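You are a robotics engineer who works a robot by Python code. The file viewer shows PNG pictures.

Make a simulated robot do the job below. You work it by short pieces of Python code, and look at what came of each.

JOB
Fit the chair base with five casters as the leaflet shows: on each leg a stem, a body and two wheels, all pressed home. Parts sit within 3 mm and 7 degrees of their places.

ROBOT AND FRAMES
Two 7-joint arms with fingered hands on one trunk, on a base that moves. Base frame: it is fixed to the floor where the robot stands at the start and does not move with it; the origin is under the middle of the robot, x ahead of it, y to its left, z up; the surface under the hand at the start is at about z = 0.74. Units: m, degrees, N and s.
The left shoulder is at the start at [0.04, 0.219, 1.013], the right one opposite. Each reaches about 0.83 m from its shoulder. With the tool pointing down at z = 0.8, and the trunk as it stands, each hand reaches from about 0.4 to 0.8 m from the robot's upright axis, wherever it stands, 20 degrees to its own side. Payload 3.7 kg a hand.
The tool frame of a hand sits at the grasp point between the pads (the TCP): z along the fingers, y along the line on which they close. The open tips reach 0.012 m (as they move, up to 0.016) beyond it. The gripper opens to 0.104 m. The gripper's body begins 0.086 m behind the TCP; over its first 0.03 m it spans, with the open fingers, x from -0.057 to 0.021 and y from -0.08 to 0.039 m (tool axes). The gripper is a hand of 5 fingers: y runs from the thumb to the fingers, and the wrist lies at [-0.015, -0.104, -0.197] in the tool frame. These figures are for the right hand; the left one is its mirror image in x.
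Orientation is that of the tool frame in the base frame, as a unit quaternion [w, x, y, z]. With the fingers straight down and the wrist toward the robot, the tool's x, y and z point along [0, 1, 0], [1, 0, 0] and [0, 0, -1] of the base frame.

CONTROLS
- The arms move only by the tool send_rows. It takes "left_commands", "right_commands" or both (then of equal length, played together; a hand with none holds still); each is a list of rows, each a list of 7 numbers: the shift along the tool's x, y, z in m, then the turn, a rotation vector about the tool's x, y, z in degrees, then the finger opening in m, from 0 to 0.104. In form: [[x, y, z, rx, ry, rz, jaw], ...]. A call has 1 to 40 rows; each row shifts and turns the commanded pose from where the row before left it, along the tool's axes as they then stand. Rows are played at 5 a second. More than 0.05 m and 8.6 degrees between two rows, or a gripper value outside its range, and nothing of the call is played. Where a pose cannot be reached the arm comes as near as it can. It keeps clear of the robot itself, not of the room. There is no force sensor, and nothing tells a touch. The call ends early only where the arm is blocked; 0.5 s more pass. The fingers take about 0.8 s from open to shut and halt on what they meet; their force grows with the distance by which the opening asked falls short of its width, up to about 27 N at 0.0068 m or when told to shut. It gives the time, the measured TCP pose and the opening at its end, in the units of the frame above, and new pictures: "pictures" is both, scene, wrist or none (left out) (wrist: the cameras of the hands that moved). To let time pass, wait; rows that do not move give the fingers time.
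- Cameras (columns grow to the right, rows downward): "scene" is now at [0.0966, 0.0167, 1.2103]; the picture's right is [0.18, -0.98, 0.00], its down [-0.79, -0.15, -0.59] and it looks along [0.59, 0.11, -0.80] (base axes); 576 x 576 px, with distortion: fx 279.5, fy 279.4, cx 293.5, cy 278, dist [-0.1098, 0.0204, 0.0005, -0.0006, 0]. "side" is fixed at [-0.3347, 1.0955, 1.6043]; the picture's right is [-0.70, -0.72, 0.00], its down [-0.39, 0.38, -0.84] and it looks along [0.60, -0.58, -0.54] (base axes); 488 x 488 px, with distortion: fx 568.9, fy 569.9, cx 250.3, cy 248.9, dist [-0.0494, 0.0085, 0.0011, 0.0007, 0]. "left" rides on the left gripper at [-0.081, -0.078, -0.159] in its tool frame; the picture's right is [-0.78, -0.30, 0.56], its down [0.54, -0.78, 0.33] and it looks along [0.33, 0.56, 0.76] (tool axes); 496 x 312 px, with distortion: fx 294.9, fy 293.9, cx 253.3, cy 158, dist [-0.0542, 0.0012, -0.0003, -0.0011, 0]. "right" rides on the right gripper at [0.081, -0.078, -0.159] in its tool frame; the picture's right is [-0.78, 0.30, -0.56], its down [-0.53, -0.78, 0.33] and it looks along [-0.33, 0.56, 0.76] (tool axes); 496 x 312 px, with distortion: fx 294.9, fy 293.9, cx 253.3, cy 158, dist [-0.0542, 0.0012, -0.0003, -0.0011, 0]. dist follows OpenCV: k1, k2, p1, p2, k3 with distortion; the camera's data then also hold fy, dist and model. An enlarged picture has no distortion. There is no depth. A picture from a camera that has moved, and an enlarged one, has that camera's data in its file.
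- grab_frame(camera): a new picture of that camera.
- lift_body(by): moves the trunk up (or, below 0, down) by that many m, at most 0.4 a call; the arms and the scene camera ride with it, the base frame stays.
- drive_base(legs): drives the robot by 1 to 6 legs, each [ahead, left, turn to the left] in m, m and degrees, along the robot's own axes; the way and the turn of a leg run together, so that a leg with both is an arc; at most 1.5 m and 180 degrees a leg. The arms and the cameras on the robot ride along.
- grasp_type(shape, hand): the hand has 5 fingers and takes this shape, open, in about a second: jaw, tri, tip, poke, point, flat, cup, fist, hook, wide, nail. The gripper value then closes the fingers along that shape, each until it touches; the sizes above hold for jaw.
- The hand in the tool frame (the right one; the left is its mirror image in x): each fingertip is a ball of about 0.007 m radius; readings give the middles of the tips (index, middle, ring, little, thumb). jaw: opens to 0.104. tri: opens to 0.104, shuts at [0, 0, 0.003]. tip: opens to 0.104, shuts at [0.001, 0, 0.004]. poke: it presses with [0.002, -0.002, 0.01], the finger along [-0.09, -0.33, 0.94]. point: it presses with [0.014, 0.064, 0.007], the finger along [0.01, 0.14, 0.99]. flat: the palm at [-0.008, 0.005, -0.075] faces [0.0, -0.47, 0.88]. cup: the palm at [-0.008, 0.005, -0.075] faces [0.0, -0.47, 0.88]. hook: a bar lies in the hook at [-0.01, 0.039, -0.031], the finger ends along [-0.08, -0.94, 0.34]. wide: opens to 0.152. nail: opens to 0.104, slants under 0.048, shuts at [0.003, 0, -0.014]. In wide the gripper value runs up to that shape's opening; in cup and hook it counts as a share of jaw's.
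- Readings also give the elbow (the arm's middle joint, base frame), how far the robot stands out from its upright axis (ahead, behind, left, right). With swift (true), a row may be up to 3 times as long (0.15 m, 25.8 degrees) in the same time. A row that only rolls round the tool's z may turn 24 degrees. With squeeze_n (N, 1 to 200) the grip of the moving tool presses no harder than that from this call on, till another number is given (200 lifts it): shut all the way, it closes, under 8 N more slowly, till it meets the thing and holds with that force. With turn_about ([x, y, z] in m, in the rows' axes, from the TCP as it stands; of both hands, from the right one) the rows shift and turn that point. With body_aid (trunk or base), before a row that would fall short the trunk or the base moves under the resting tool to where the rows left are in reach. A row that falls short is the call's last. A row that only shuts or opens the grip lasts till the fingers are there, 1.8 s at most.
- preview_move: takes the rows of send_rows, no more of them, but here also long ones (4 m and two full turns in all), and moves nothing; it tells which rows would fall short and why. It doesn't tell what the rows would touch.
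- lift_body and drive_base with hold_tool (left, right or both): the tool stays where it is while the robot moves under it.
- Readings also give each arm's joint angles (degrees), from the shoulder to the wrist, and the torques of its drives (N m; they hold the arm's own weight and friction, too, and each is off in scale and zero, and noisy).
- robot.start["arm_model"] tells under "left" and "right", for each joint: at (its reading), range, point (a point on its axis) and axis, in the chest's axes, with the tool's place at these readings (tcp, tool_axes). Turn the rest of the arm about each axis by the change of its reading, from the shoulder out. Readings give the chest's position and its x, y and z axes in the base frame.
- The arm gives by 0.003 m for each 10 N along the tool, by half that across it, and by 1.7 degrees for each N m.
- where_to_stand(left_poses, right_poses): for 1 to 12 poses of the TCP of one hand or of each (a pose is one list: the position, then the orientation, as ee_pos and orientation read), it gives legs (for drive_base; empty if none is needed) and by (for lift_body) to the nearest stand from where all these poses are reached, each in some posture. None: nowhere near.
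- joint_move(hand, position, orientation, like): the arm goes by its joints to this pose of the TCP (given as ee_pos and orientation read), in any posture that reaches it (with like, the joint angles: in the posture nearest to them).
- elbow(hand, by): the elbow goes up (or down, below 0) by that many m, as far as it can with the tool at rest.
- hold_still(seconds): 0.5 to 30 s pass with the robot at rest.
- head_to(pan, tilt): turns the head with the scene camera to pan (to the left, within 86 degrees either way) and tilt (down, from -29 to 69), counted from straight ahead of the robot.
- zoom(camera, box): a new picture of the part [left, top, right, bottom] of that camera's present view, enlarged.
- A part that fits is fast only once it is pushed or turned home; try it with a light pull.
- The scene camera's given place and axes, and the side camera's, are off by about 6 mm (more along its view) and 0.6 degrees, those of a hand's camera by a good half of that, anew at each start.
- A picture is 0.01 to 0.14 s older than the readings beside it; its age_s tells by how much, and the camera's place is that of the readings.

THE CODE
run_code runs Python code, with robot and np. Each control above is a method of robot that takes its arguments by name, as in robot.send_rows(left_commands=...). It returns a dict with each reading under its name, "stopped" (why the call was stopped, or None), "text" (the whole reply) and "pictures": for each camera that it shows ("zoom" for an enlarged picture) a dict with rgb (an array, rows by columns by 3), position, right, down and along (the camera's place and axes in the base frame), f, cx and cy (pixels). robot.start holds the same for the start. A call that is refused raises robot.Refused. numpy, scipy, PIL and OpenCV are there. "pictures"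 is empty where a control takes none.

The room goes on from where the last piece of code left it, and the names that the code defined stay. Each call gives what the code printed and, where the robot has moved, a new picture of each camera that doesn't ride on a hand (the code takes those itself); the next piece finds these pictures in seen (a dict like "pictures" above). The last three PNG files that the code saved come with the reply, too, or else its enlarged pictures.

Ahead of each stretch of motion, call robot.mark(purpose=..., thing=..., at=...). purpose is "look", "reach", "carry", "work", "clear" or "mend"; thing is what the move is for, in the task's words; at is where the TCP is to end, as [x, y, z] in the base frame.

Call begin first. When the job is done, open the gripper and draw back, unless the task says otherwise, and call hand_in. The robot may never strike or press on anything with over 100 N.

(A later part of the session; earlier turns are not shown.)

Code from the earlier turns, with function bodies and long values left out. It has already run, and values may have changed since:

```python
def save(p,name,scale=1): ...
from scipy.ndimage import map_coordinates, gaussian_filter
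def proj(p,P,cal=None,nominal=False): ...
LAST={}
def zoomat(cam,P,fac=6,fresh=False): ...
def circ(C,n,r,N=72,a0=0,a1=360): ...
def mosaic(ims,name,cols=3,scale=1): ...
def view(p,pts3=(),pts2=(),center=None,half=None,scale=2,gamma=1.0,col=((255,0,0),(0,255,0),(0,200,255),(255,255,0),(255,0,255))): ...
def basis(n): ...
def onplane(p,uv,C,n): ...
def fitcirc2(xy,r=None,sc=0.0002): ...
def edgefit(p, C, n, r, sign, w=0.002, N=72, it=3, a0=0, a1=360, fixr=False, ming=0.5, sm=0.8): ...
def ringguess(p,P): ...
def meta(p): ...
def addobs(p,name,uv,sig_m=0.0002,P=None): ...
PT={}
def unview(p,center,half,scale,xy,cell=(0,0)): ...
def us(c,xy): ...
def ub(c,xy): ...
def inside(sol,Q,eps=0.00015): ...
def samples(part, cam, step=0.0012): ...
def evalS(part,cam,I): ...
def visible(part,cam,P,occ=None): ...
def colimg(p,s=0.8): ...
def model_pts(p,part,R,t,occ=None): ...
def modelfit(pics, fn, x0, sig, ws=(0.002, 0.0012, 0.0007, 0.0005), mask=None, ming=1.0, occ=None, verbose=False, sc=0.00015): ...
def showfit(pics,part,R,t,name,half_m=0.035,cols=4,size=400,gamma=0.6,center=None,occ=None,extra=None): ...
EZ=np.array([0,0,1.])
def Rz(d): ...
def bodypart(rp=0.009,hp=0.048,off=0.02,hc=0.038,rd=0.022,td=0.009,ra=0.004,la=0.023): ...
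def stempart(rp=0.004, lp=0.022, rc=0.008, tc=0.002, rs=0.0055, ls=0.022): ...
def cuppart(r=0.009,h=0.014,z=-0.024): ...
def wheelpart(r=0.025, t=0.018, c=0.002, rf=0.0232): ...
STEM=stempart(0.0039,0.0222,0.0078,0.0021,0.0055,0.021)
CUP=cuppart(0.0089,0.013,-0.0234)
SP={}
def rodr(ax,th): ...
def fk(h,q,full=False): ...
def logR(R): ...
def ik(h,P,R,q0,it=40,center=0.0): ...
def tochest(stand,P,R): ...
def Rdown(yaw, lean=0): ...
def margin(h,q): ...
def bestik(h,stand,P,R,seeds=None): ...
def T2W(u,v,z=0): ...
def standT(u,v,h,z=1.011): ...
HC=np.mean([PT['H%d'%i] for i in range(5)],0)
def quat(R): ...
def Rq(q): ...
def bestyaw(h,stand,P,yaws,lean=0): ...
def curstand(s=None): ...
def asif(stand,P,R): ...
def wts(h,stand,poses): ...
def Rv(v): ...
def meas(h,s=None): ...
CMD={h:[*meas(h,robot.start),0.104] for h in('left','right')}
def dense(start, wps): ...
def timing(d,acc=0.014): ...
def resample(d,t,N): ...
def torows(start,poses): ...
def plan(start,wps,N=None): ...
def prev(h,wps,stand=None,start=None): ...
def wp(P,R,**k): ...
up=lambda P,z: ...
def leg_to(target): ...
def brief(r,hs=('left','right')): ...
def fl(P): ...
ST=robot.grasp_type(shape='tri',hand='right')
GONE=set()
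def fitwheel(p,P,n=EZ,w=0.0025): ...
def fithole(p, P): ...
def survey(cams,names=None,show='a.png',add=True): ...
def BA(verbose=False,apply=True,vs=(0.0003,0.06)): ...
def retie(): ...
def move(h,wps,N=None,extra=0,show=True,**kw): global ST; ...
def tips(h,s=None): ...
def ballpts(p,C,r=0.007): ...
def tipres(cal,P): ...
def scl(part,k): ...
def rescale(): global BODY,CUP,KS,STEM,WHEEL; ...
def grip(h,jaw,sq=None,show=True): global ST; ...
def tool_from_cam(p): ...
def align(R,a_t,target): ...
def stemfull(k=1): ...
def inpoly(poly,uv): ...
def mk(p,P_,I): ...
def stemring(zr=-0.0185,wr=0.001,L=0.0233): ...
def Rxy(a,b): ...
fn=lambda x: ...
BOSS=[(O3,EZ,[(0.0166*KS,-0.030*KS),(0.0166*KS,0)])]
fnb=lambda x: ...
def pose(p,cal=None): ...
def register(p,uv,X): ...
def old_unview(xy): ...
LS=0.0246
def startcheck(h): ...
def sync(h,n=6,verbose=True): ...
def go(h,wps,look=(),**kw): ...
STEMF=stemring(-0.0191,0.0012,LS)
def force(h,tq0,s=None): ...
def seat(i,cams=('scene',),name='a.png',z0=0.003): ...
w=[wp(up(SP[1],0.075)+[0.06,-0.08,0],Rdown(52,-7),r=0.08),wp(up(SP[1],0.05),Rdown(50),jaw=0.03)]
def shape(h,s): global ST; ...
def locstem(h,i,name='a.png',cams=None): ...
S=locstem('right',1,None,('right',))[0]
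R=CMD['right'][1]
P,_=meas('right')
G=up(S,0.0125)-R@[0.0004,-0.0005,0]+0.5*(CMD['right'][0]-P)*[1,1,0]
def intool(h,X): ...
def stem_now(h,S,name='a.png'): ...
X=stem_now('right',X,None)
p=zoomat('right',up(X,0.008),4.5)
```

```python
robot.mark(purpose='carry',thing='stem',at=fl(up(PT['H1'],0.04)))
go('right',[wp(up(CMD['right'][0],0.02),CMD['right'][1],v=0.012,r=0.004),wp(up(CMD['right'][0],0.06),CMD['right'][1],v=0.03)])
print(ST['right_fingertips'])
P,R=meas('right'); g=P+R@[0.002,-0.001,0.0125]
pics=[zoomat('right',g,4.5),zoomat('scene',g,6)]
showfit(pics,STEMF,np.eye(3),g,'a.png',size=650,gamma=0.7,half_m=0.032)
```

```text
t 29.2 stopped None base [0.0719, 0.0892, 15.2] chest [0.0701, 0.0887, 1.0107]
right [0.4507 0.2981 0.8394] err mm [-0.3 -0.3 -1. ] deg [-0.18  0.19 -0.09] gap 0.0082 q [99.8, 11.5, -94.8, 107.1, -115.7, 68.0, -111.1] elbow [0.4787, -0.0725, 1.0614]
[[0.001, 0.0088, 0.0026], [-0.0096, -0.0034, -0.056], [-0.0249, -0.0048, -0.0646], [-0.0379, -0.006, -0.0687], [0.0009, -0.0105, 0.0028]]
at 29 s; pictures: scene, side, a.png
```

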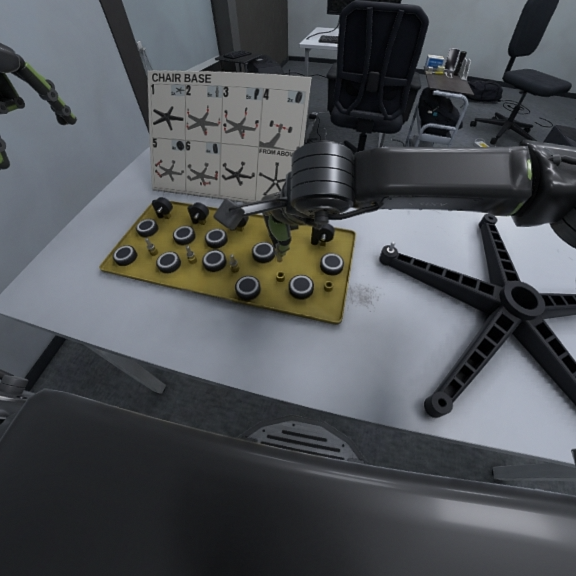

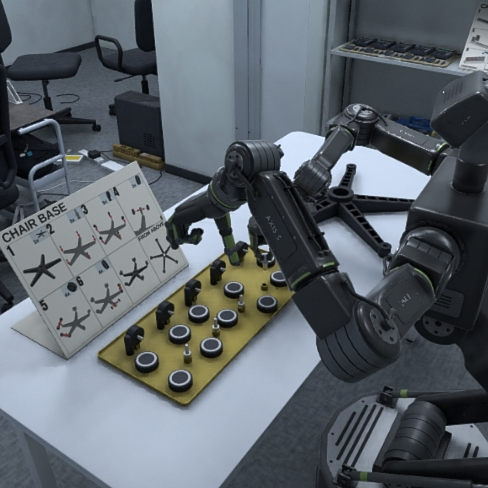

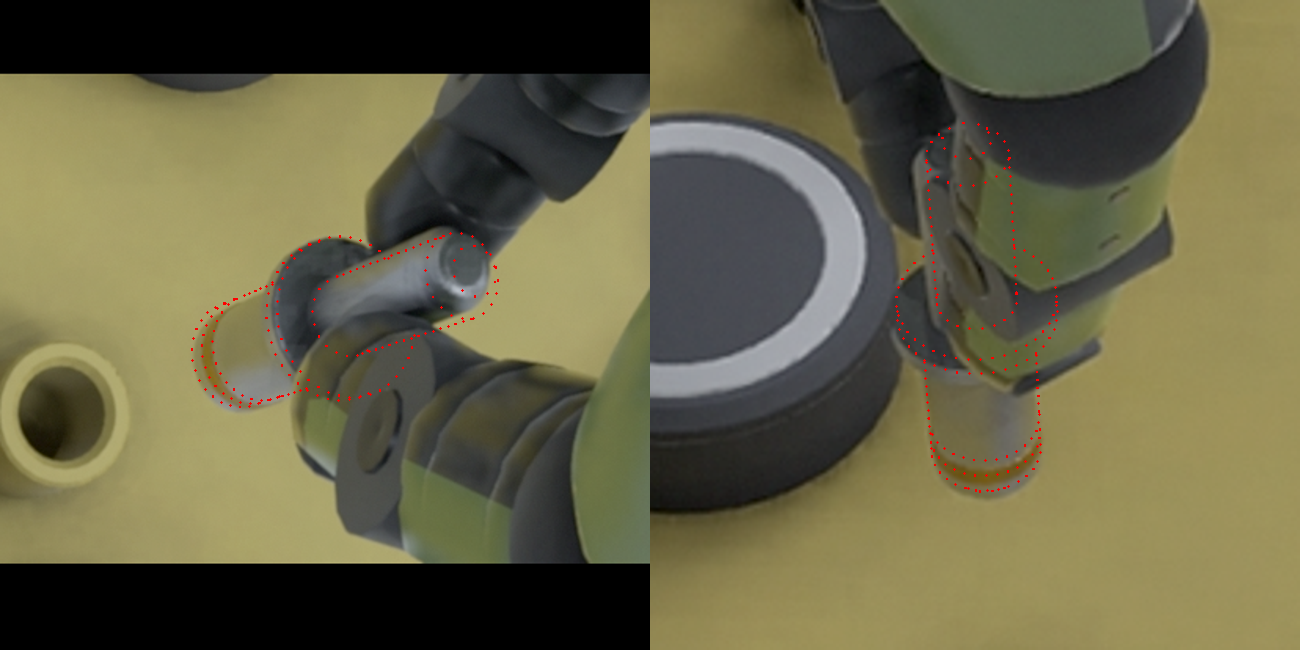

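```python
def fingermask(h,ks=(0,4),extra=0.0):
    P,R=meas(h); ft=np.array(ST[h+'_fingertips']); balls=[]
    for k in ks:
        s=-1 if k==4 else 1
        for f in np.linspace(0,1,6):
            r=(0.0082 if k==4 else 0.007)+f*(0.004 if k==4 else 0.002)+extra
            balls.append((P+R@(ft[k]+f*np.array([0,s*0.012,-0.026])),r))
    def m(p,X,I):
        o=pose(p)[1]; d=X-o; L=np.linalg.norm(d,axis=1); d=d/L[:,None]; ok=np.ones(len(X),bool)
        for c,r in balls:
            t=d@(c-o); dist=np.linalg.norm(np.cross(d,c-o),axis=1)
            ok&=~((dist<r)&(t<L+0.003))
        return ok
    return m
HOLD={}
def steminhand(h,name=None,x0=None,cams=None,zt=None):
    P,R=meas(h); x0=HOLD.get(h) if x0 is None else np.array(x0,float)
    Rf=np.diag([1.,-1,-1])
    fn=lambda x:(STEMF,R@Rv(np.radians([x[3],x[4],0]))@Rf,P+R@x[:3])
    g=P+R@x0[:3]; pics=[zoomat(c,g+[0,0,-0.003],4.5 if c==h else 6) for c in cams or (h,)]
    x,sd,dat=modelfit(pics,fn,x0,[.002,.002,.00005 if len(pics)==1 else 0.001,3,3],ws=(0.0015,0.001,0.0006,0.0004),mask=fingermask(h),verbose=True)
    HOLD[h]=x; _,Rs,ts=fn(x); print('in hand: collar mm',np.round(x[:3]*1000,1),'tilt',np.round(x[3:],1),'world axis',np.round(Rs[:,2],3))
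    ims=showfit(pics,STEMF,Rs,ts,name,size=500,gamma=0.7,half_m=0.03)
    return Rs,ts,ims
def bossfit(p,H,mask=None,ws=(0.003,0.0015,0.001,0.0005)):
    fn=lambda x:(BOSS,np.eye(3),np.r_[x,H[2]])
    def m(p,X,I):
        ok=~((I[:,1]==0)&(I[:,2]==0)); d=(X-H)[:,:2]; inw=(HC-H)[:2]; inw/=np.linalg.norm(inw)
        ok&=~((d@inw>0.008)&(X[:,2]<H[2]-0.003))
        return ok&(mask(p,X,I) if mask else True)
    x,sd,dat=modelfit([p],fn,H[:2],[.003]*2,ws=ws,mask=m,verbose=True); return np.r_[x,H[2]]
def overhole(h,i,name='a.png',scene=True):
    Rs,ts,ims=steminhand(h); H=PT['H%d'%i]; fm=fingermask(h)
    occ=[(ts+Rs@o,Rs@a,pr) for o,a,pr in STEMF]
    def m(p,X,I): return fm(p,X,I)&visible([],pose(p)[1],X,occ)
    p=zoomat(h,H,4); X=bossfit(p,H,m); bot=ts-Rs[:,2]*LS
    print('hole by hand cam - map',np.round((X-H)*1000,1),'bottom - hole',np.round((bot-X)*1000,1))
    ims+=showfit([p],BOSS,np.eye(3),X,None,size=500,half_m=0.03,center=X,extra=[circ(X,EZ,0.0067,30)])
    if scene:
        p=zoomat('scene',up(H,0.01),6)
        if p is not None: ims+=showfit([p],STEMF,Rs,ts+H-X,None,size=500,half_m=0.03,center=up(H,0.01),extra=[circ(H,EZ,0.0067,30)])
    mosaic(ims,name); return Rs,ts,X
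def stempose(h,yaw,H,gap):
    x=HOLD[h]; a=Rv(np.radians([x[3],x[4],0]))@EZ; Rt=align(Rdown(yaw),a,-EZ); return up(H,LS+gap)-Rt@x[:3],Rt
HC=np.mean([PT['H%d'%i] for i in range(5)],0)
steminhand('right',x0=[0.002,-0.001,0.0123,0,0])
Pt,Rt=stempose('right',12,PT['H1'],0.005)
w=[wp(up(Pt,0.04)+[-0.03,0.03,0],Rdown(16),r=0.04),wp(Pt,Rt,v=0.02)]
go('right',w,look=[wp(up(Pt,-0.04),Rt)])
Rs,ts,X=overhole('right',1)
```

```text
inl [('right', 135, 140)]
in hand: collar mm [ 2.6 -1.3 12.3] tilt [ 0.4 -2.4] world axis [-0.024  0.035  0.999]
t 33.3 stopped None base [0.0719, 0.0892, 15.2] chest [0.0717, 0.0857, 1.0114]
right [ 0.8277 -0.0937  0.8159] err mm [0.  0.9 0. ] deg [0.02 0.   0.18] gap 0.0068 q [91.8, 44.2, -94.2, 54.5, -95.4, 51.6, -162.6] elbow [0.4546, -0.2463, 1.0214]
inl [('right', 139, 148)]
in hand: collar mm [ 3.2 -1.6 12.3] tilt [ 0.3 -3. ] world axis [-0.005  0.009  1.   ]
inl [('right', 85, 89)]
hole by hand cam - map [1.4 0.9 0. ] bottom - hole [-1.6  0.4  5. ]
at 33 s; pictures: scene, side, a.png
```

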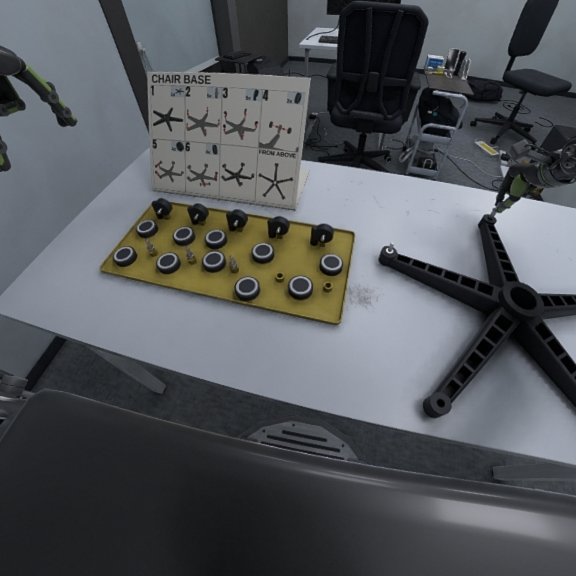

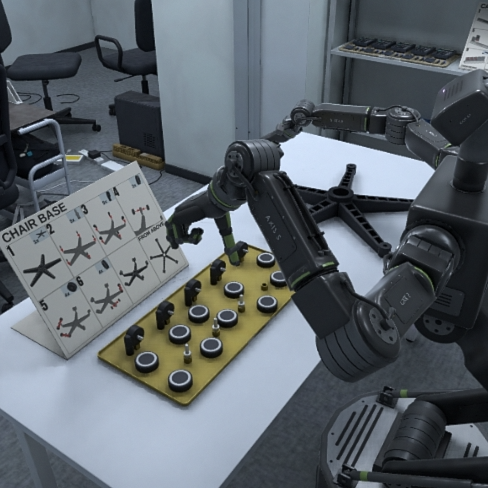

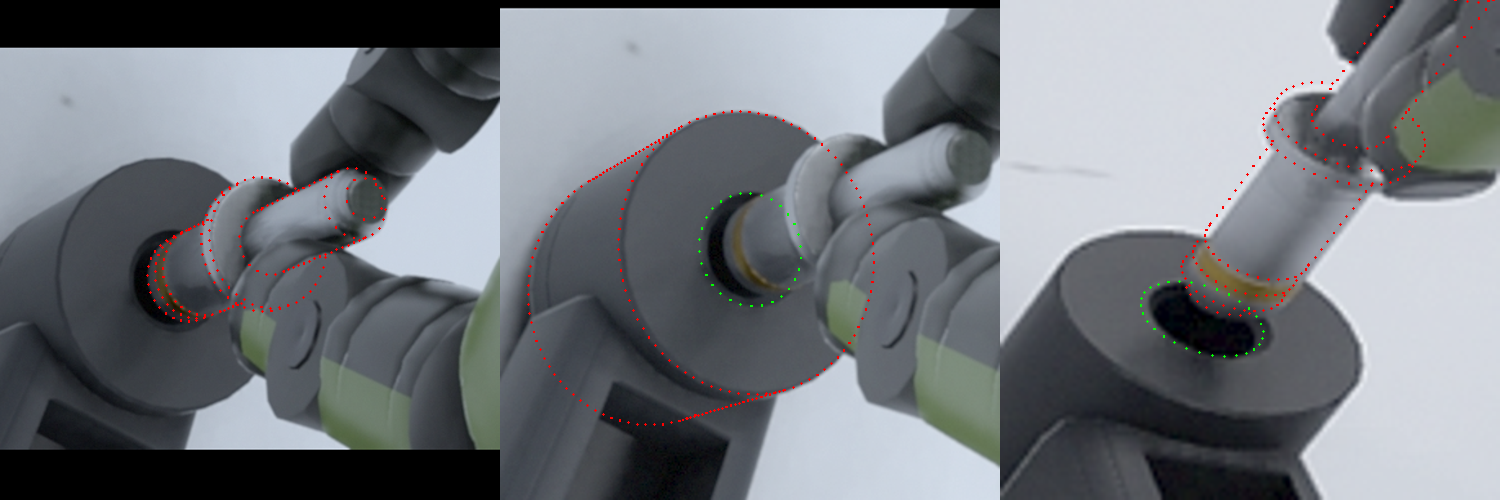

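```python
P0,R0_=CMD['right'][:2]; P1=P0+[0.0013,-0.0001,0]
robot.mark(purpose='work',thing='stem',at=fl(up(P1,-0.028)))
go('right',[wp(up(P1,-0.002),R0_,v=0.004,r=0.001),wp(up(P1,-0.015),R0_,v=0.005)])
tq1=np.array(ST['right_joint torques']); old=HOLD['right'].copy()
Rs,ts,ims=steminhand('right')
ok=np.abs(HOLD['right'][:2]-old[:2]).max()<0.002 and np.abs(HOLD['right'][3:]-old[3:]).max()<4 and (meas('right')[0]-CMD['right'][0])[2]<0.003
print('entered',ok)
if ok:
    go('right',[wp(up(P1,-0.040),R0_,v=0.004)]); print(ST['right_fingertips'],'F',force('right',tq1))
H=PT['H1']; pics=[zoomat('right',up(H,.008),4.5),zoomat('scene',up(H,.008),6)]
mosaic(ims+showfit(pics,STEM[:2],np.eye(3),up(H,0.0028),None,size=500,half_m=0.03,extra=[circ(H,EZ,0.0167,50)],center=up(H,.008)),'a.png')
```

```text
t 34.6 stopped None base [0.0719, 0.0892, 15.2] chest [0.0712, 0.0859, 1.0115]
right [ 0.8292 -0.0945  0.8038] err mm [0.2 0.2 2.9] deg [ 0.04 -0.16  0.18] gap 0.0069 q [90.3, 43.8, -94.2, 53.5, -95.3, 49.9, -163.1] elbow [0.4535, -0.249, 1.0144]
inl [('right', 72, 82)]
in hand: collar mm [ 2.6 -1.6 12.3] tilt [-2.7 -6.6] world axis [-0.072  0.059  0.996]
entered True
t 36.4 stopped None base [0.0719, 0.0892, 15.2] chest [0.0678, 0.0877, 1.013]
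right [ 0.8306 -0.0949  0.7912] err mm [ 1.6 -0.2 15.3] deg [ 0.29 -0.95 -0.  ] gap 0.0065 q [88.5, 43.5, -94.0, 52.9, -95.8, 47.7, -162.8] elbow [0.4587, -0.246, 1.009]
[[0.0007, 0.0075, 0.0028], [-0.0084, -0.0026, -0.0581], [-0.0255, -0.005, -0.0659], [-0.0375, -0.0067, -0.0702], [-0.0009, -0.01, 0.0019]] F [  0.0572   1.3981 -15.8614]
at 36 s; pictures: scene, side, a.png
```

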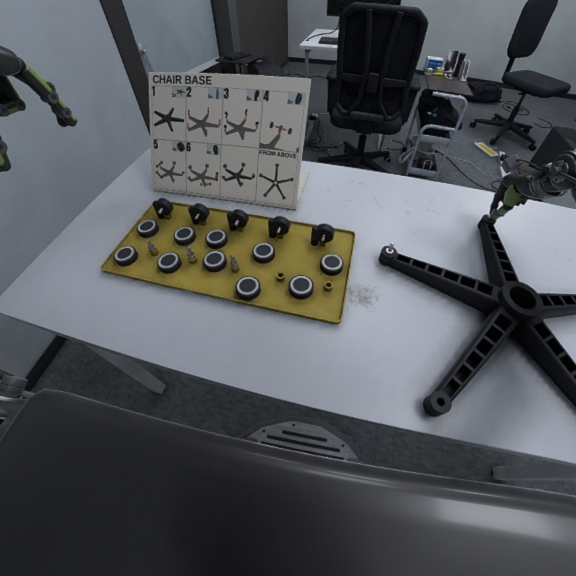

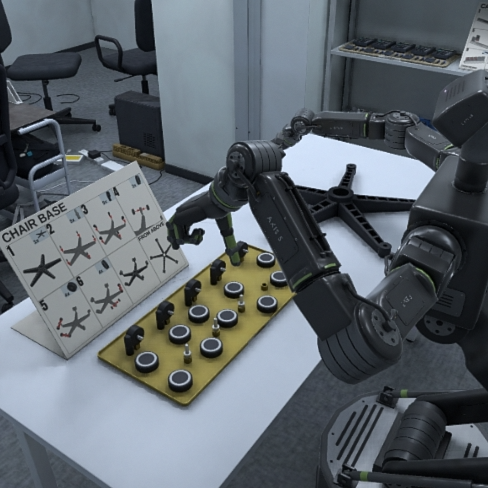

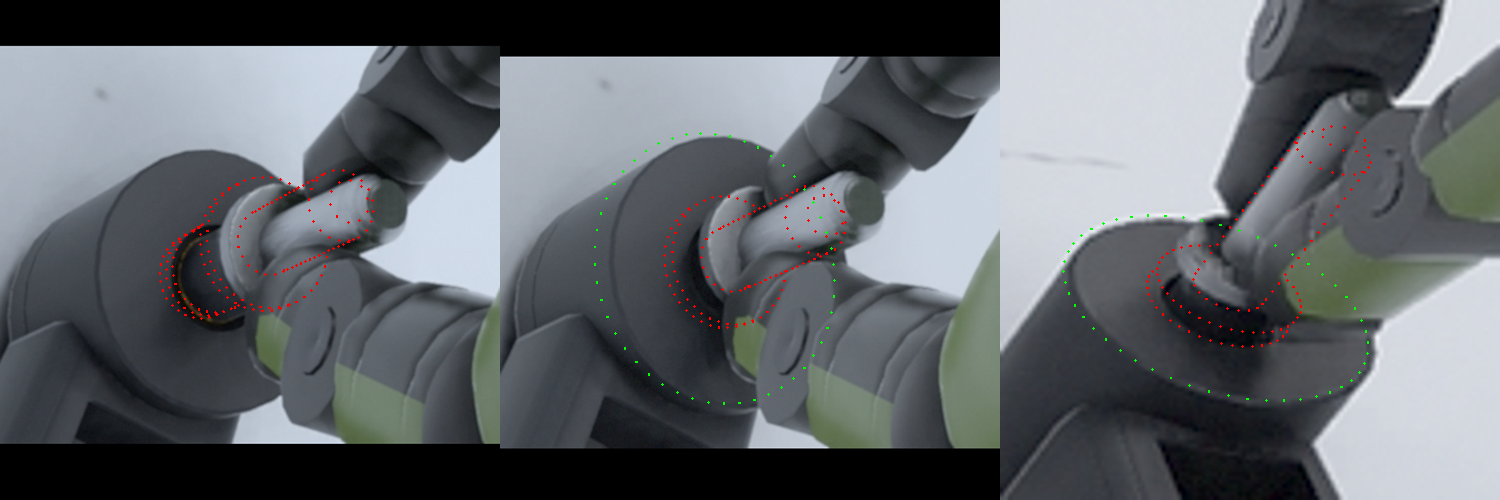

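```python
go('right',[wp(up(P1,-0.048),R0_,v=0.003)],squeeze_n=18); print(ST['right_fingertips'],'F',force('right',tq1))
pics=[zoomat('right',up(H,.008),4.5),zoomat('scene',up(H,.008),6)]
mosaic(showfit(pics,STEM[:2],np.eye(3),up(H,0.0028),None,size=600,half_m=0.03,extra=[circ(H,EZ,0.0167,50)],center=up(H,.008)),'a.png')
```

```text
t 37.3 stopped None base [0.0719, 0.0892, 15.2] chest [0.067, 0.0872, 1.0138]
right [ 0.8299 -0.0938  0.7856] err mm [ 0.9  0.9 17.7] deg [ 0.54 -1.   -0.09] gap 0.007 q [87.9, 43.3, -94.0, 52.4, -95.7, 47.0, -162.9] elbow [0.4546, -0.247, 1.0025]
[[0.0032, 0.0066, 0.003], [-0.0084, -0.0026, -0.0581], [-0.0255, -0.005, -0.0659], [-0.0375, -0.0067, -0.0702], [-0.0017, -0.0087, 0.003]] F [  0.3577   1.5144 -20.3708]
at 37 s; pictures: scene, side, a.png
```

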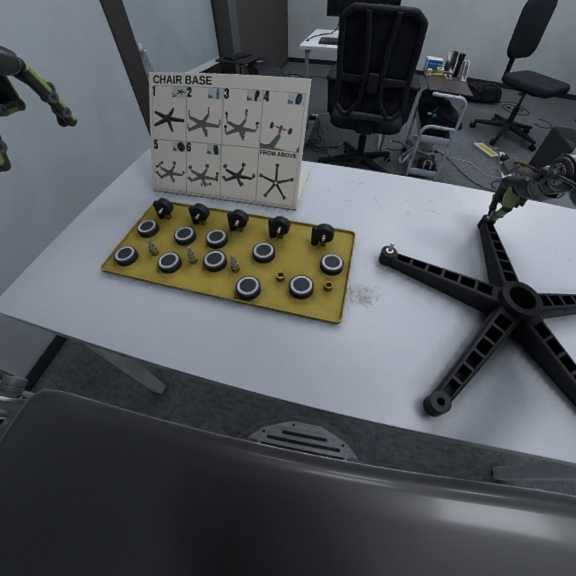

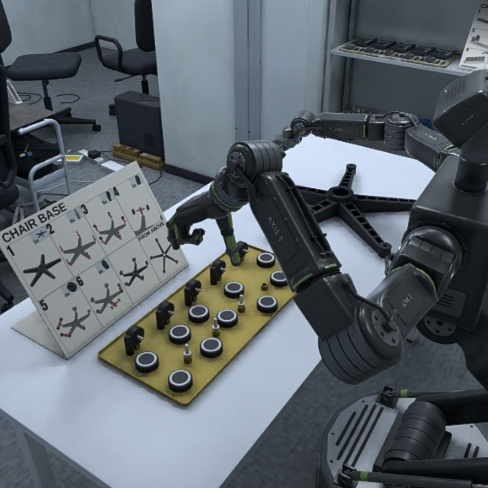

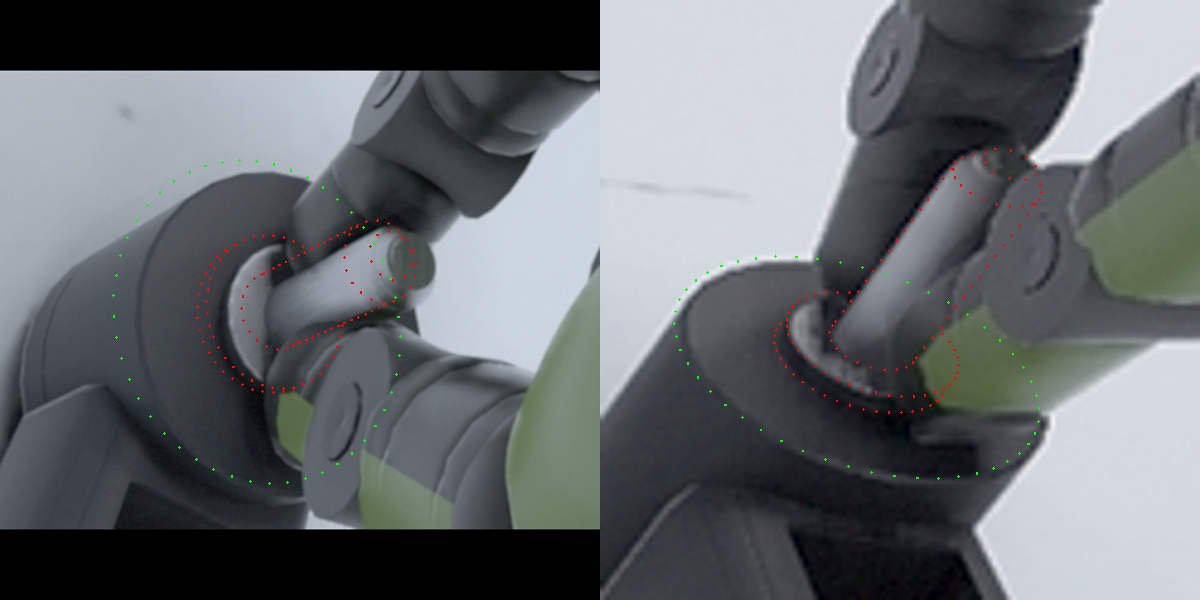

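```python
def pull_release(h,P_home,R,jaw=0.024,sq=2):
    robot.mark(purpose='work',thing='stem',at=fl(up(P_home,0.008)))
    move(h,[wp(up(P_home,0.008),R,v=0.008)],squeeze_n=sq)
    print('after pull',ST[h+'_fingertips'][0],ST[h+'_fingertips'][4])
P,_=meas('right'); Ph=np.r_[P1[:2],P[2]]
pull_release('right',Ph,R0_)
seat(1,('scene',),'a.png')
GONE.add('H1')
Rg=Rdown(62); G=up(SP[2],0.0125)-Rg@[0.0007,-0.0012,0]
robot.mark(purpose='reach',thing='stem',at=fl(G))
w=[wp(up(Ph,0.014),R0_,jaw=0.016,v=0.01,r=0.003),wp(up(Ph,0.075),R0_,jaw=0.024,r=0.04),wp(up(G,0.085),Rg,r=0.05),wp(G,Rg,jaw=0.018,v=0.02)]
go('right',w)
X=stem_now('right',SP[2],'b.png')
seat(1,('scene',),'a.png')
```

```text
t 38.5 stopped None base [0.0719, 0.0892, 15.2] chest [0.0709, 0.0865, 1.0121]
right [ 0.83   -0.0957  0.7917] err mm [ 1.  -1.  -1.9] deg [-0.06  0.08  0.02] gap 0.0068 q [89.1, 43.6, -94.0, 53.0, -95.7, 49.3, -163.0] elbow [0.4541, -0.245, 1.0074]
after pull [0.0004, 0.0079, 0.0034] [-0.0021, -0.0101, 0.0029]
scene leg 1 dxy [-0.24 -0.61] collar top above boss 2.71 mm
t 43.8 stopped None base [0.0719, 0.0892, 15.2] chest [0.0701, 0.0895, 1.0112]
right [0.4253 0.3978 0.78  ] err mm [-2.8  0.2 -0.4] deg [ 0.14  0.08 -0.24] gap 0.0174 q [87.1, -4.0, -93.0, 87.4, -121.6, 62.1, -126.5] elbow [0.4564, 0.0122, 0.9904]
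stem in tool [-2.  -1.4 12.1] tips [[0.5, 15.0, 3.2], [0.3, -16.6, 2.8]]
scene leg 1 dxy [-0.66  0.98] collar top above boss 4.19 mm
at 44 s; pictures: scene, side, b.png, a.png
```

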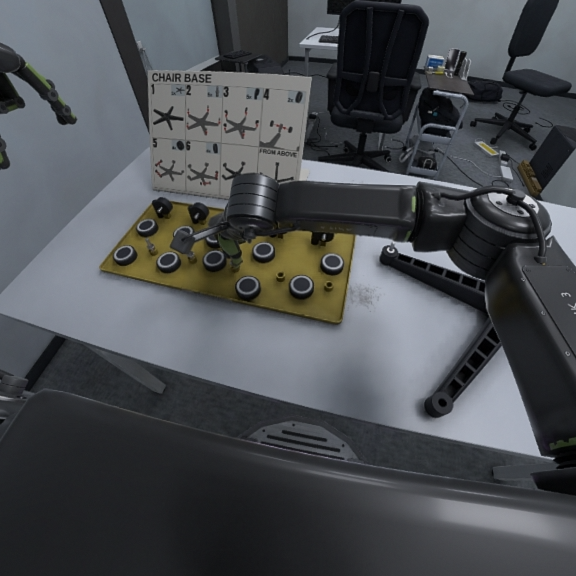

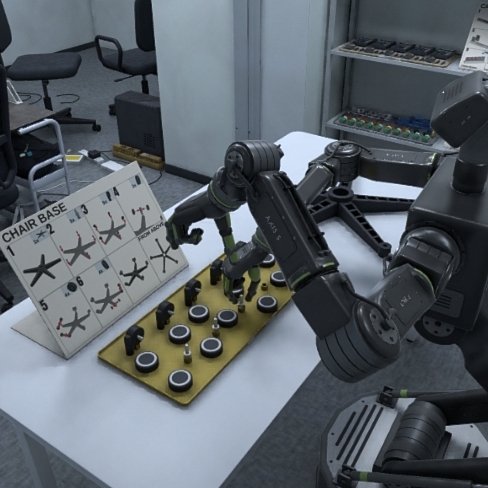

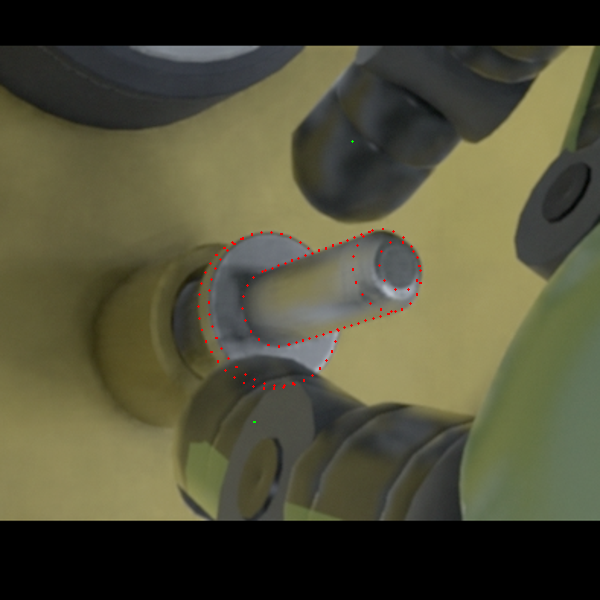

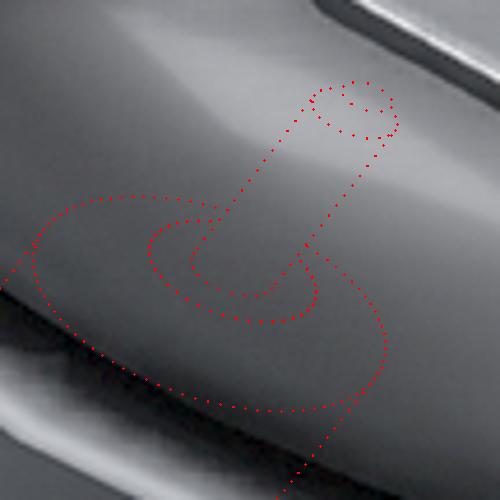

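```python
def center_on(h,X,target,jaw,gain=0.8):
    e=(intool(h,X)-target)*[1,1,0]; R=CMD[h][1]
    go(h,[wp(CMD[h][0]+R@e*gain,R,jaw=jaw)])
center_on('right',X,np.array([0.0006,-0.0012,0]),0.013)
X=stem_now('right',X,None)
if abs(intool('right',X)[0]-0.0006)<0.0009:
    grip('right',0,10)
    p=zoomat('right',up(X,0.008),4.5); showfit([p],STEM[:2],np.eye(3),X,'a.png',size=500,gamma=0.7,half_m=0.03)
for y in (-20,-10,0):
    Pt,Rt=stempose('right',y,PT['H2'],0.005)
    print(y,prev('right',[wp(up(CMD['right'][0],0.08),CMD['right'][1]),wp([0.66,-0.05,0.88],Rdown(15),r=0.2),wp(up(Pt,0.04),Rt),wp(up(Pt,-0.05),Rt)]))
```

```text
t 44.5 stopped None base [0.0719, 0.0892, 15.2] chest [0.0701, 0.0894, 1.0112]
right [0.4305 0.3982 0.7805] err mm [0.6 1.7 0.1] deg [ 0.17  0.19 -0.24] gap 0.0143 q [87.1, -3.9, -93.0, 87.1, -121.4, 61.9, -126.9] elbow [0.4591, 0.011, 0.9921]
stem in tool [ 2.1 -4.  12.6] tips [[1.4, 14.1, 4.2], [0.4, -14.0, 3.5]]
-20 28 rows: every row is in reach
-10 28 rows: every row is in reach
0 28 rows: right hand would fall short: row 24, 25 (row 24: joint 7 at its end (1 is at the shoulder); short by 0.012 m and 0.0 degrees; another posture of the arm reaches the last pose; with body_aid the robot looks for a place from which the rows are in reach)
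at 44 s; pictures: scene, side, 426_zoom.png
```

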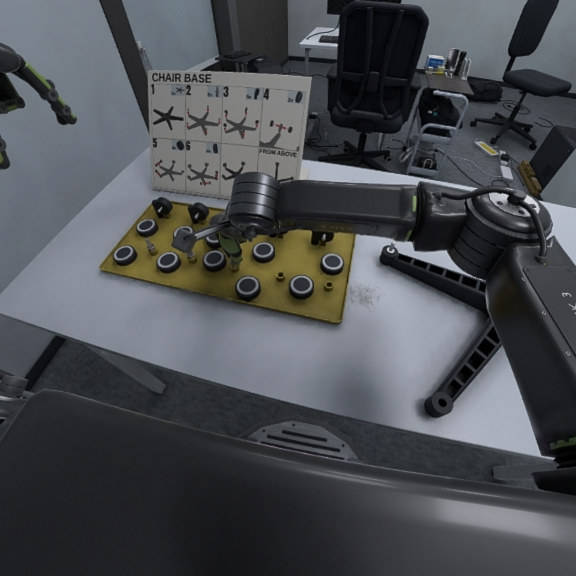

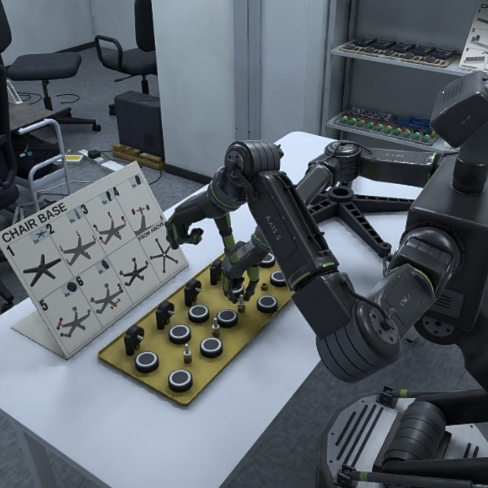

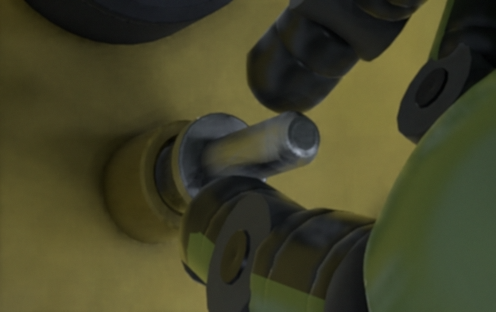

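```python
def center_on(h,X,target,jaw,k=0.25,extra=1):
    P,R=meas(h); Rc=CMD[h][1]; D=X-Rc@target; D[2]=CMD[h][0][2]; D[:2]+=k*(CMD[h][0]-P)[:2]
    print('cmd shift',np.round((D-CMD[h][0])*1000,1))
    go(h,[wp(D,Rc,jaw=jaw)],extra=extra)
TGT=np.array([0.0006,-0.0012,0.0125])
center_on('right',X,TGT,0.013)
X=stem_now('right',X,None)
e=intool('right',X)-TGT
if abs(e[0])<0.001 and abs(e[1])<0.002:
    grip('right',0,10)
    p=zoomat('right',up(X,0.008),4.5); showfit([p],STEM[:2],np.eye(3),X,'a.png',size=500,gamma=0.7,half_m=0.03)
```

```text
cmd shift [-2.2 -0.4  0. ]
t 45.0 stopped None base [0.0719, 0.0892, 15.2] chest [0.0701, 0.0894, 1.0112]
right [0.4278 0.3962 0.7798] err mm [ 0.1  0.1 -0.6] deg [ 0.28  0.17 -0.24] gap 0.0144 q [87.1, -3.8, -93.1, 87.6, -121.7, 62.0, -126.5] elbow [0.4602, 0.0084, 0.9939]
stem in tool [ 0.7  0.6 11.9] tips [[1.4, 14.1, 4.2], [0.2, -15.4, 3.6]]
t 46.3 stopped None base [0.0719, 0.0892, 15.2] chest [0.0701, 0.0894, 1.0112]
right [0.4278 0.3963 0.7797] err mm [ 0.1  0.2 -0.7] deg [ 0.28  0.17 -0.24] gap 0.0062 q [87.1, -3.8, -93.1, 87.6, -121.7, 62.0, -126.5] elbow [0.4621, 0.0118, 0.9933]
[[0.0015, 0.0084, 0.0044], [-0.0088, -0.0029, -0.0523], [-0.0243, -0.0066, -0.0605], [-0.0357, -0.0078, -0.0651], [0.0003, -0.0084, 0.0023]]
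at 47 s; pictures: scene, side, a.png
```

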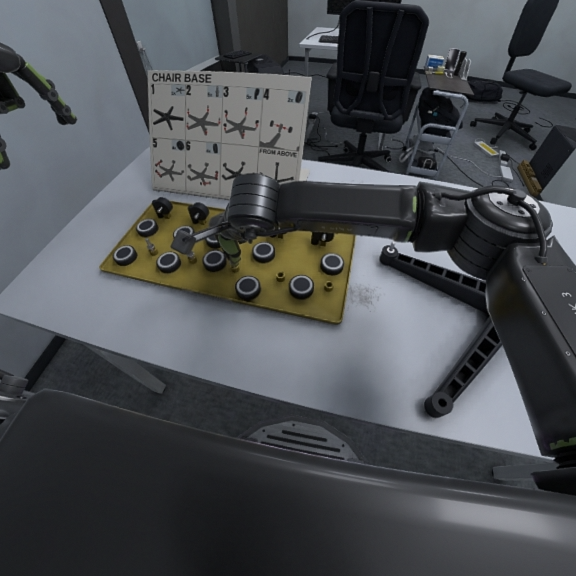

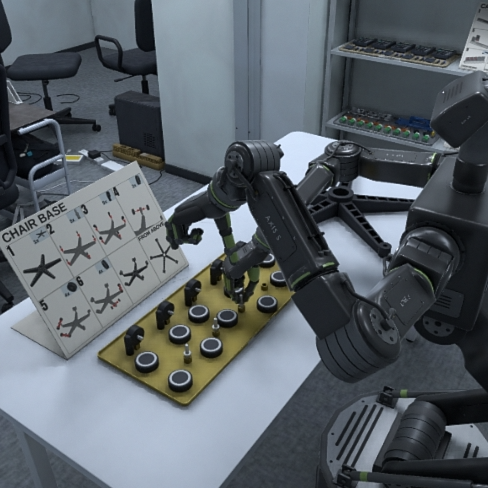

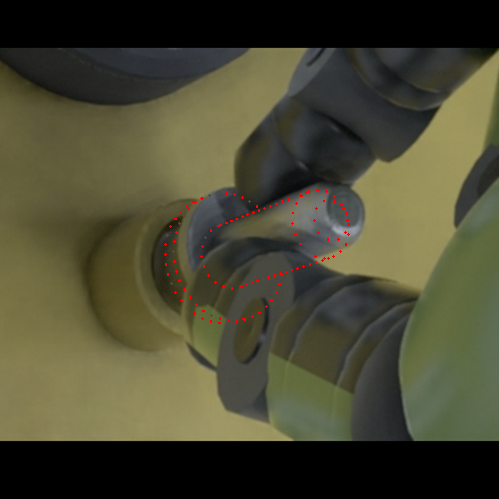

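```python
steminhand('right',x0=[0.0,0.001,0.012,0,0])
robot.mark(purpose='carry',thing='stem',at=fl(up(PT['H2'],0.04)))
go('right',[wp(up(CMD['right'][0],0.02),CMD['right'][1],v=0.012,r=0.004),wp(up(CMD['right'][0],0.06),CMD['right'][1],v=0.03)])
print(ST['right_fingertips'])
steminhand('right','a.png',cams=('right','scene'))
```

```text
inl [('right', 85, 89)]
in hand: collar mm [-0.5  2.2 12. ] tilt [ 0.3 -1. ] world axis [-0.01   0.008  1.   ]
t 51.0 stopped None base [0.0719, 0.0892, 15.2] chest [0.0702, 0.0894, 1.0112]
right [0.4287 0.3941 0.8393] err mm [ 1.  -2.  -1.1] deg [ 0.17  0.19 -0.24] gap 0.0061 q [93.1, -3.5, -88.2, 88.1, -114.8, 66.2, -128.9] elbow [0.4588, 0.0084, 1.0309]
[[0.0015, 0.0084, 0.0044], [-0.0077, -0.0018, -0.0596], [-0.0255, -0.0039, -0.0661], [-0.0371, -0.005, -0.0708], [0.0003, -0.0084, 0.0023]]
inl [('right', 114, 121), ('scene', 74, 85)]
in hand: collar mm [ 0.9  2.2 11.4] tilt [2. 0.] world axis [0.02  0.029 0.999]
at 51 s; pictures: scene, side, a.png
```

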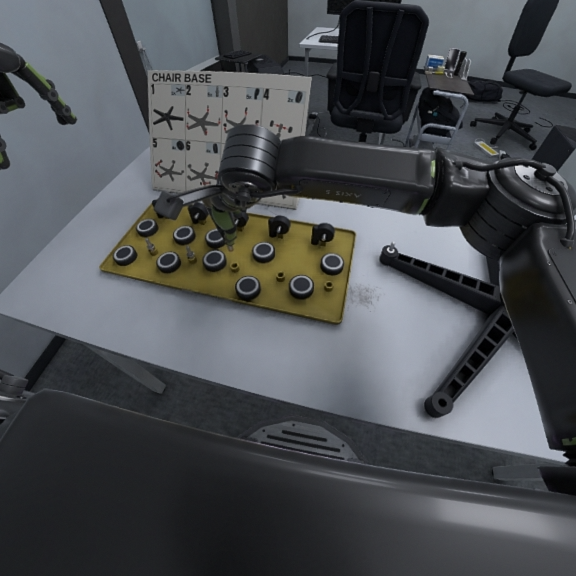

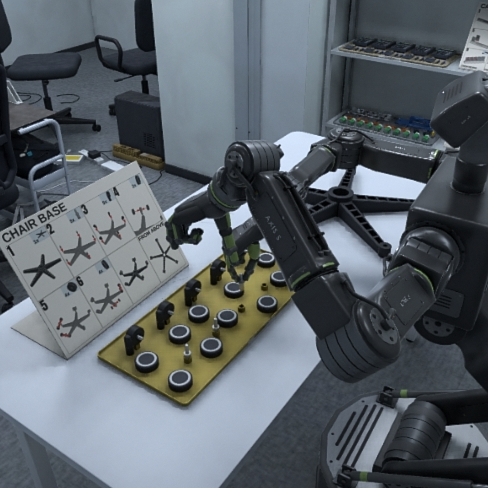

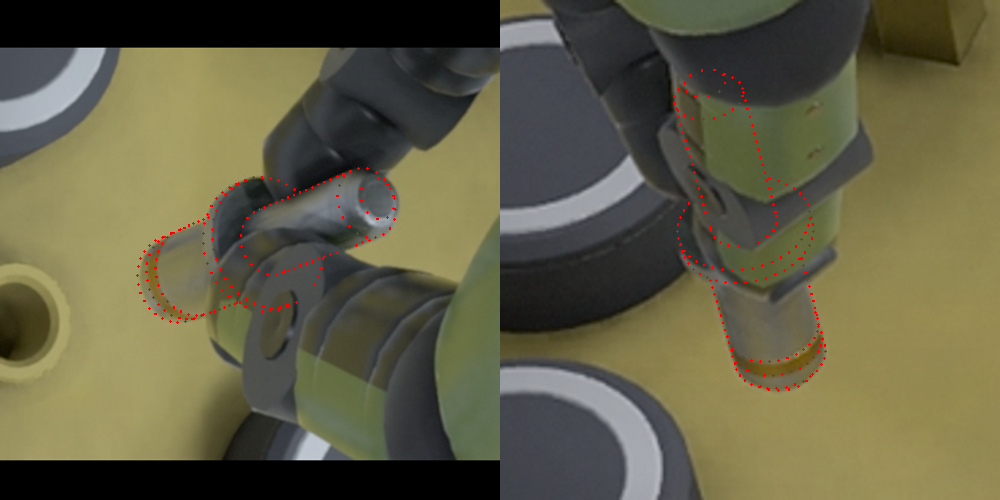

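```python
robot.mark(purpose='look',thing='chair base',at=fl(CMD['right'][0]))
ST=robot.head_to(pan=-15,tilt=53.4); LAST.clear()
robot.mark(purpose='carry',thing='stem',at=fl(up(PT['H2'],0.04)))
Pt,Rt=stempose('right',-18,PT['H2'],0.005)
w=[wp([0.65,-0.03,0.875],Rdown(18),r=0.25),wp(up(Pt,0.045),Rt,r=0.03),wp(Pt,Rt,v=0.015)]
go('right',w,look=[wp(up(Pt,-0.05),Rt)],extra=1)
Rs,ts,X=overhole('right',2)
```

```text
t 58.4 stopped None base [0.0719, 0.0892, 15.2] chest [0.0713, 0.0861, 1.0129]
right [ 0.7    -0.371   0.8136] err mm [ 1.   2.9 -1.4] deg [-0.15  0.1   0.02] gap 0.0061 q [82.1, 84.3, -82.0, 82.8, -114.1, 57.9, -141.3] elbow [0.304, -0.4012, 1.0094]
inl [('right', 39, 46)]
in hand: collar mm [ 0.3  1.9 11.4] tilt [ 2.7 -1.1] world axis [0.018 0.017 1.   ]
inl [('right', 101, 106)]
hole by hand cam - map [-0.8 -1.2  0. ] bottom - hole [0.8 3.2 3.5]
at 58 s; pictures: scene, side, a.png
```

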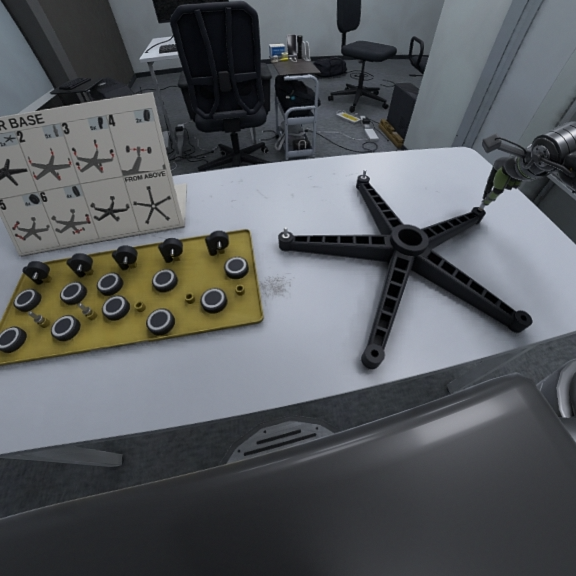

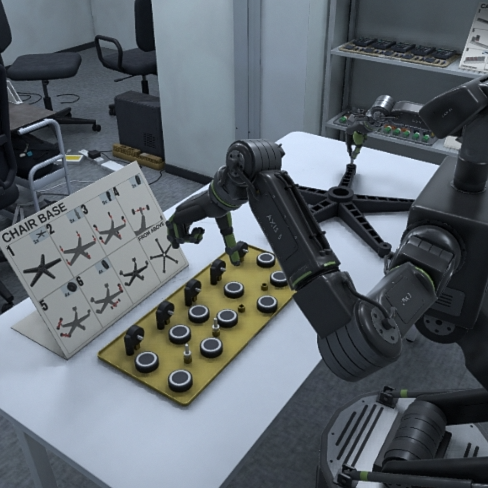

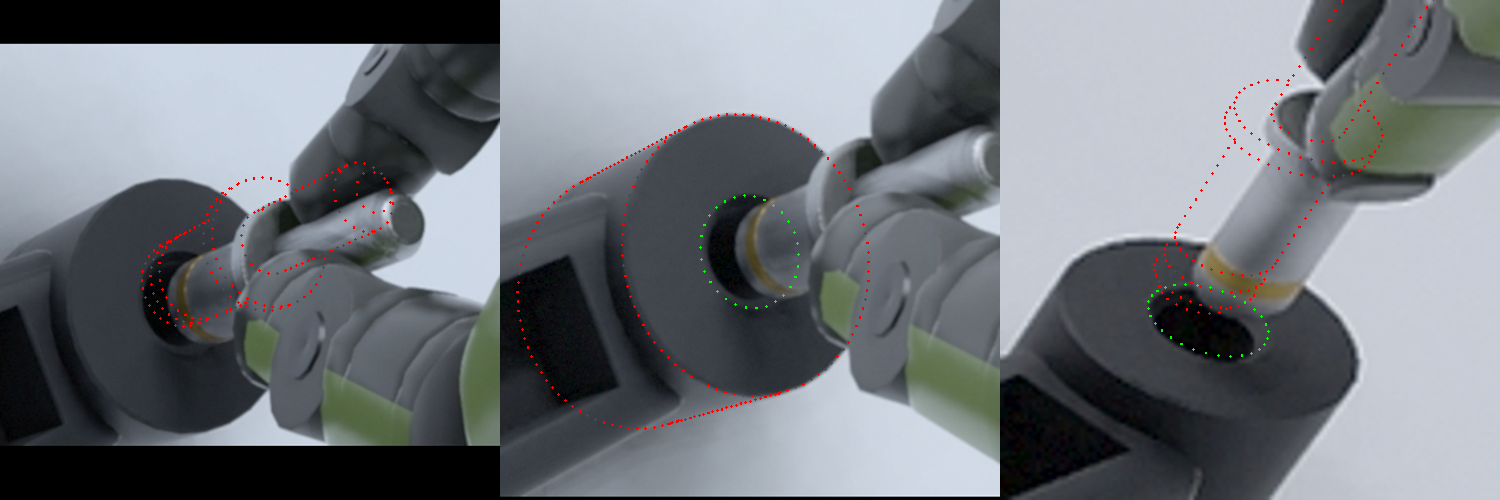

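```python
print(ST['right_fingertips'])
def steminhand(h,name=None,x0=None,cams=None,grid=True):
    P,R=meas(h); x0=(HOLD.get(h) if x0 is None else np.array(x0,float)).copy()
    Rf=np.diag([1.,-1,-1])
    fn=lambda x:(STEMF,R@Rv(np.radians([x[3],x[4],0]))@Rf,P+R@x[:3])
    g=P+R@x0[:3]; pics=[zoomat(c,g+[0,0,-0.003],4 if c==h else 6) for c in cams or (h,)]; fm=fingermask(h)
    if grid:
        p=pics[0]; I,X,T=model_pts(p,*fn(x0)); m=fm(p,X,I); X,T=X[m],T[m]; d=X-pose(p)[1]; Nn=np.cross(d,T); Nn/=np.linalg.norm(Nn,axis=1)[:,None]+1e-9; cs=colimg(p,1.2); best=[]
        for a in np.arange(-.007,.0071,.0005):
            for b in np.arange(-.005,.0051,.0005):
                Y=X+R@[a,b,0]; q1=proj(p,Y+Nn*0.0004);q2=proj(p,Y-Nn*0.0004)
                v=np.sqrt(sum((map_coordinates(c,q1[:,::-1].T,order=1,mode='nearest')-map_coordinates(c,q2[:,::-1].T,order=1,mode='nearest'))**2 for c in cs))
                best.append((np.minimum(v,45).mean(),a,b))
        s,a,b=max(best); x0[:2]+=[a,b]
    x,sd,dat=modelfit(pics,fn,x0,[.002,.002,.00005 if len(pics)==1 else 0.001,3,3],ws=(0.0012,0.0008,0.0005,0.0004),mask=fm,verbose=True)
    HOLD[h]=x; _,Rs,ts=fn(x); print('in hand: collar mm',np.round(x[:3]*1000,1),'tilt',np.round(x[3:],1),'world axis',np.round(Rs[:,2],3))
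    ims=showfit(pics,STEMF,Rs,ts,name,size=500,gamma=0.7,half_m=0.03)
    return Rs,ts,ims
HOLD['right']=np.array([0.0,0.002,0.0118,2,0])
Rs,ts,X=overhole('right',2)
```

```text
[[0.0015, 0.0084, 0.0044], [-0.0077, -0.0018, -0.0596], [-0.0255, -0.0039, -0.0661], [-0.0371, -0.005, -0.0708], [0.0016, -0.0089, 0.0022]]
inl [('right', 72, 78)]
in hand: collar mm [-4.3  1.6 11.8] tilt [2.6 0.1] world axis [ 0.011 -0.002  1.   ]
inl [('right', 107, 113)]
hole by hand cam - map [-0.7 -1.3  0. ] bottom - hole [-0.7 -0.6  3.2]
at 58 s; pictures: a.png
```

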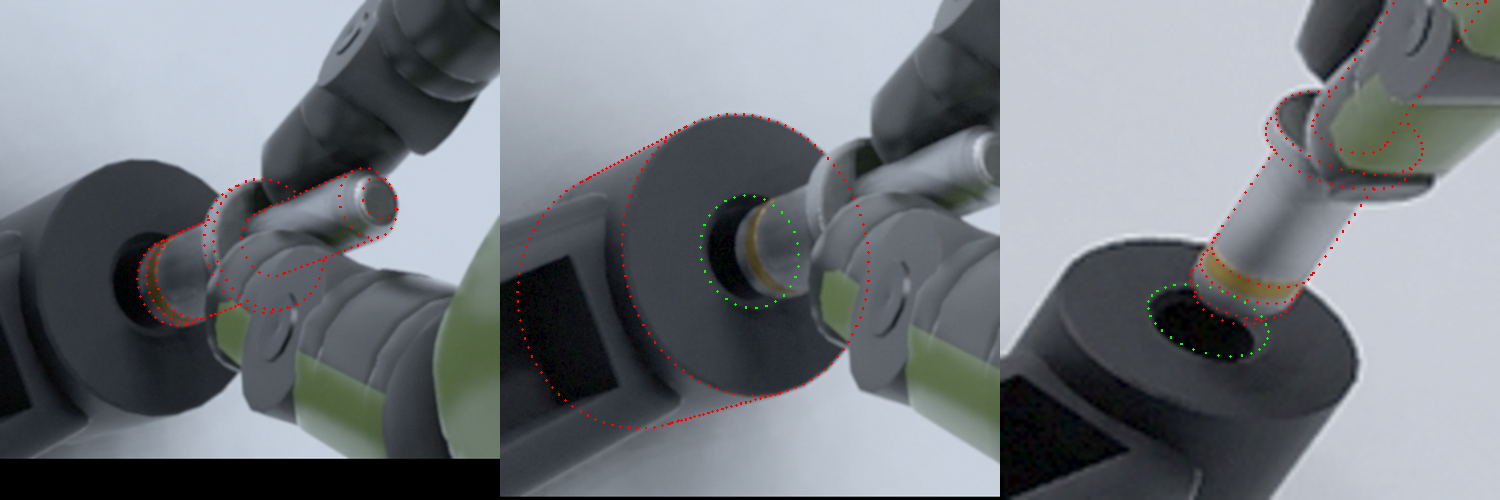

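```python
P0,R0_=CMD['right'][:2]; P1=P0+[0.0014,0.0031,0]
robot.mark(purpose='work',thing='stem',at=fl(up(P1,-0.028)))
go('right',[wp(up(P1,-0.002),R0_,v=0.004,r=0.001),wp(up(P1,-0.018),R0_,v=0.005)])
tq1=np.array(ST['right_joint torques'])
def showseat(h,i,name='a.png',extra=[]):
    H=PT['H%d'%i]; pics=[p for p in (zoomat(h,up(H,.008),4.5),zoomat('scene',up(H,.008),6)) if p is not None]
    mosaic(extra+showfit(pics,STEM[:2],np.eye(3),up(H,0.0028),None,size=550,half_m=0.03,extra=[circ(H,EZ,0.0167,50)],center=up(H,.008)),name)
showseat('right',2); print(ST['right_fingertips'])
```

```text
t 59.7 stopped None base [0.0719, 0.0892, 15.2] chest [0.0675, 0.0872, 1.0135]
right [ 0.7002 -0.3691  0.807 ] err mm [-0.2  1.7 10. ] deg [-0.05 -0.82  0.09] gap 0.0067 q [80.7, 84.0, -82.4, 82.8, -115.1, 55.8, -139.7] elbow [0.3021, -0.4009, 1.0086]
[[0.0012, 0.0078, 0.0032], [-0.0077, -0.0018, -0.0596], [-0.0255, -0.0039, -0.0661], [-0.0371, -0.005, -0.0708], [0.0016, -0.0089, 0.0022]]
at 60 s; pictures: scene, side, a.png
```

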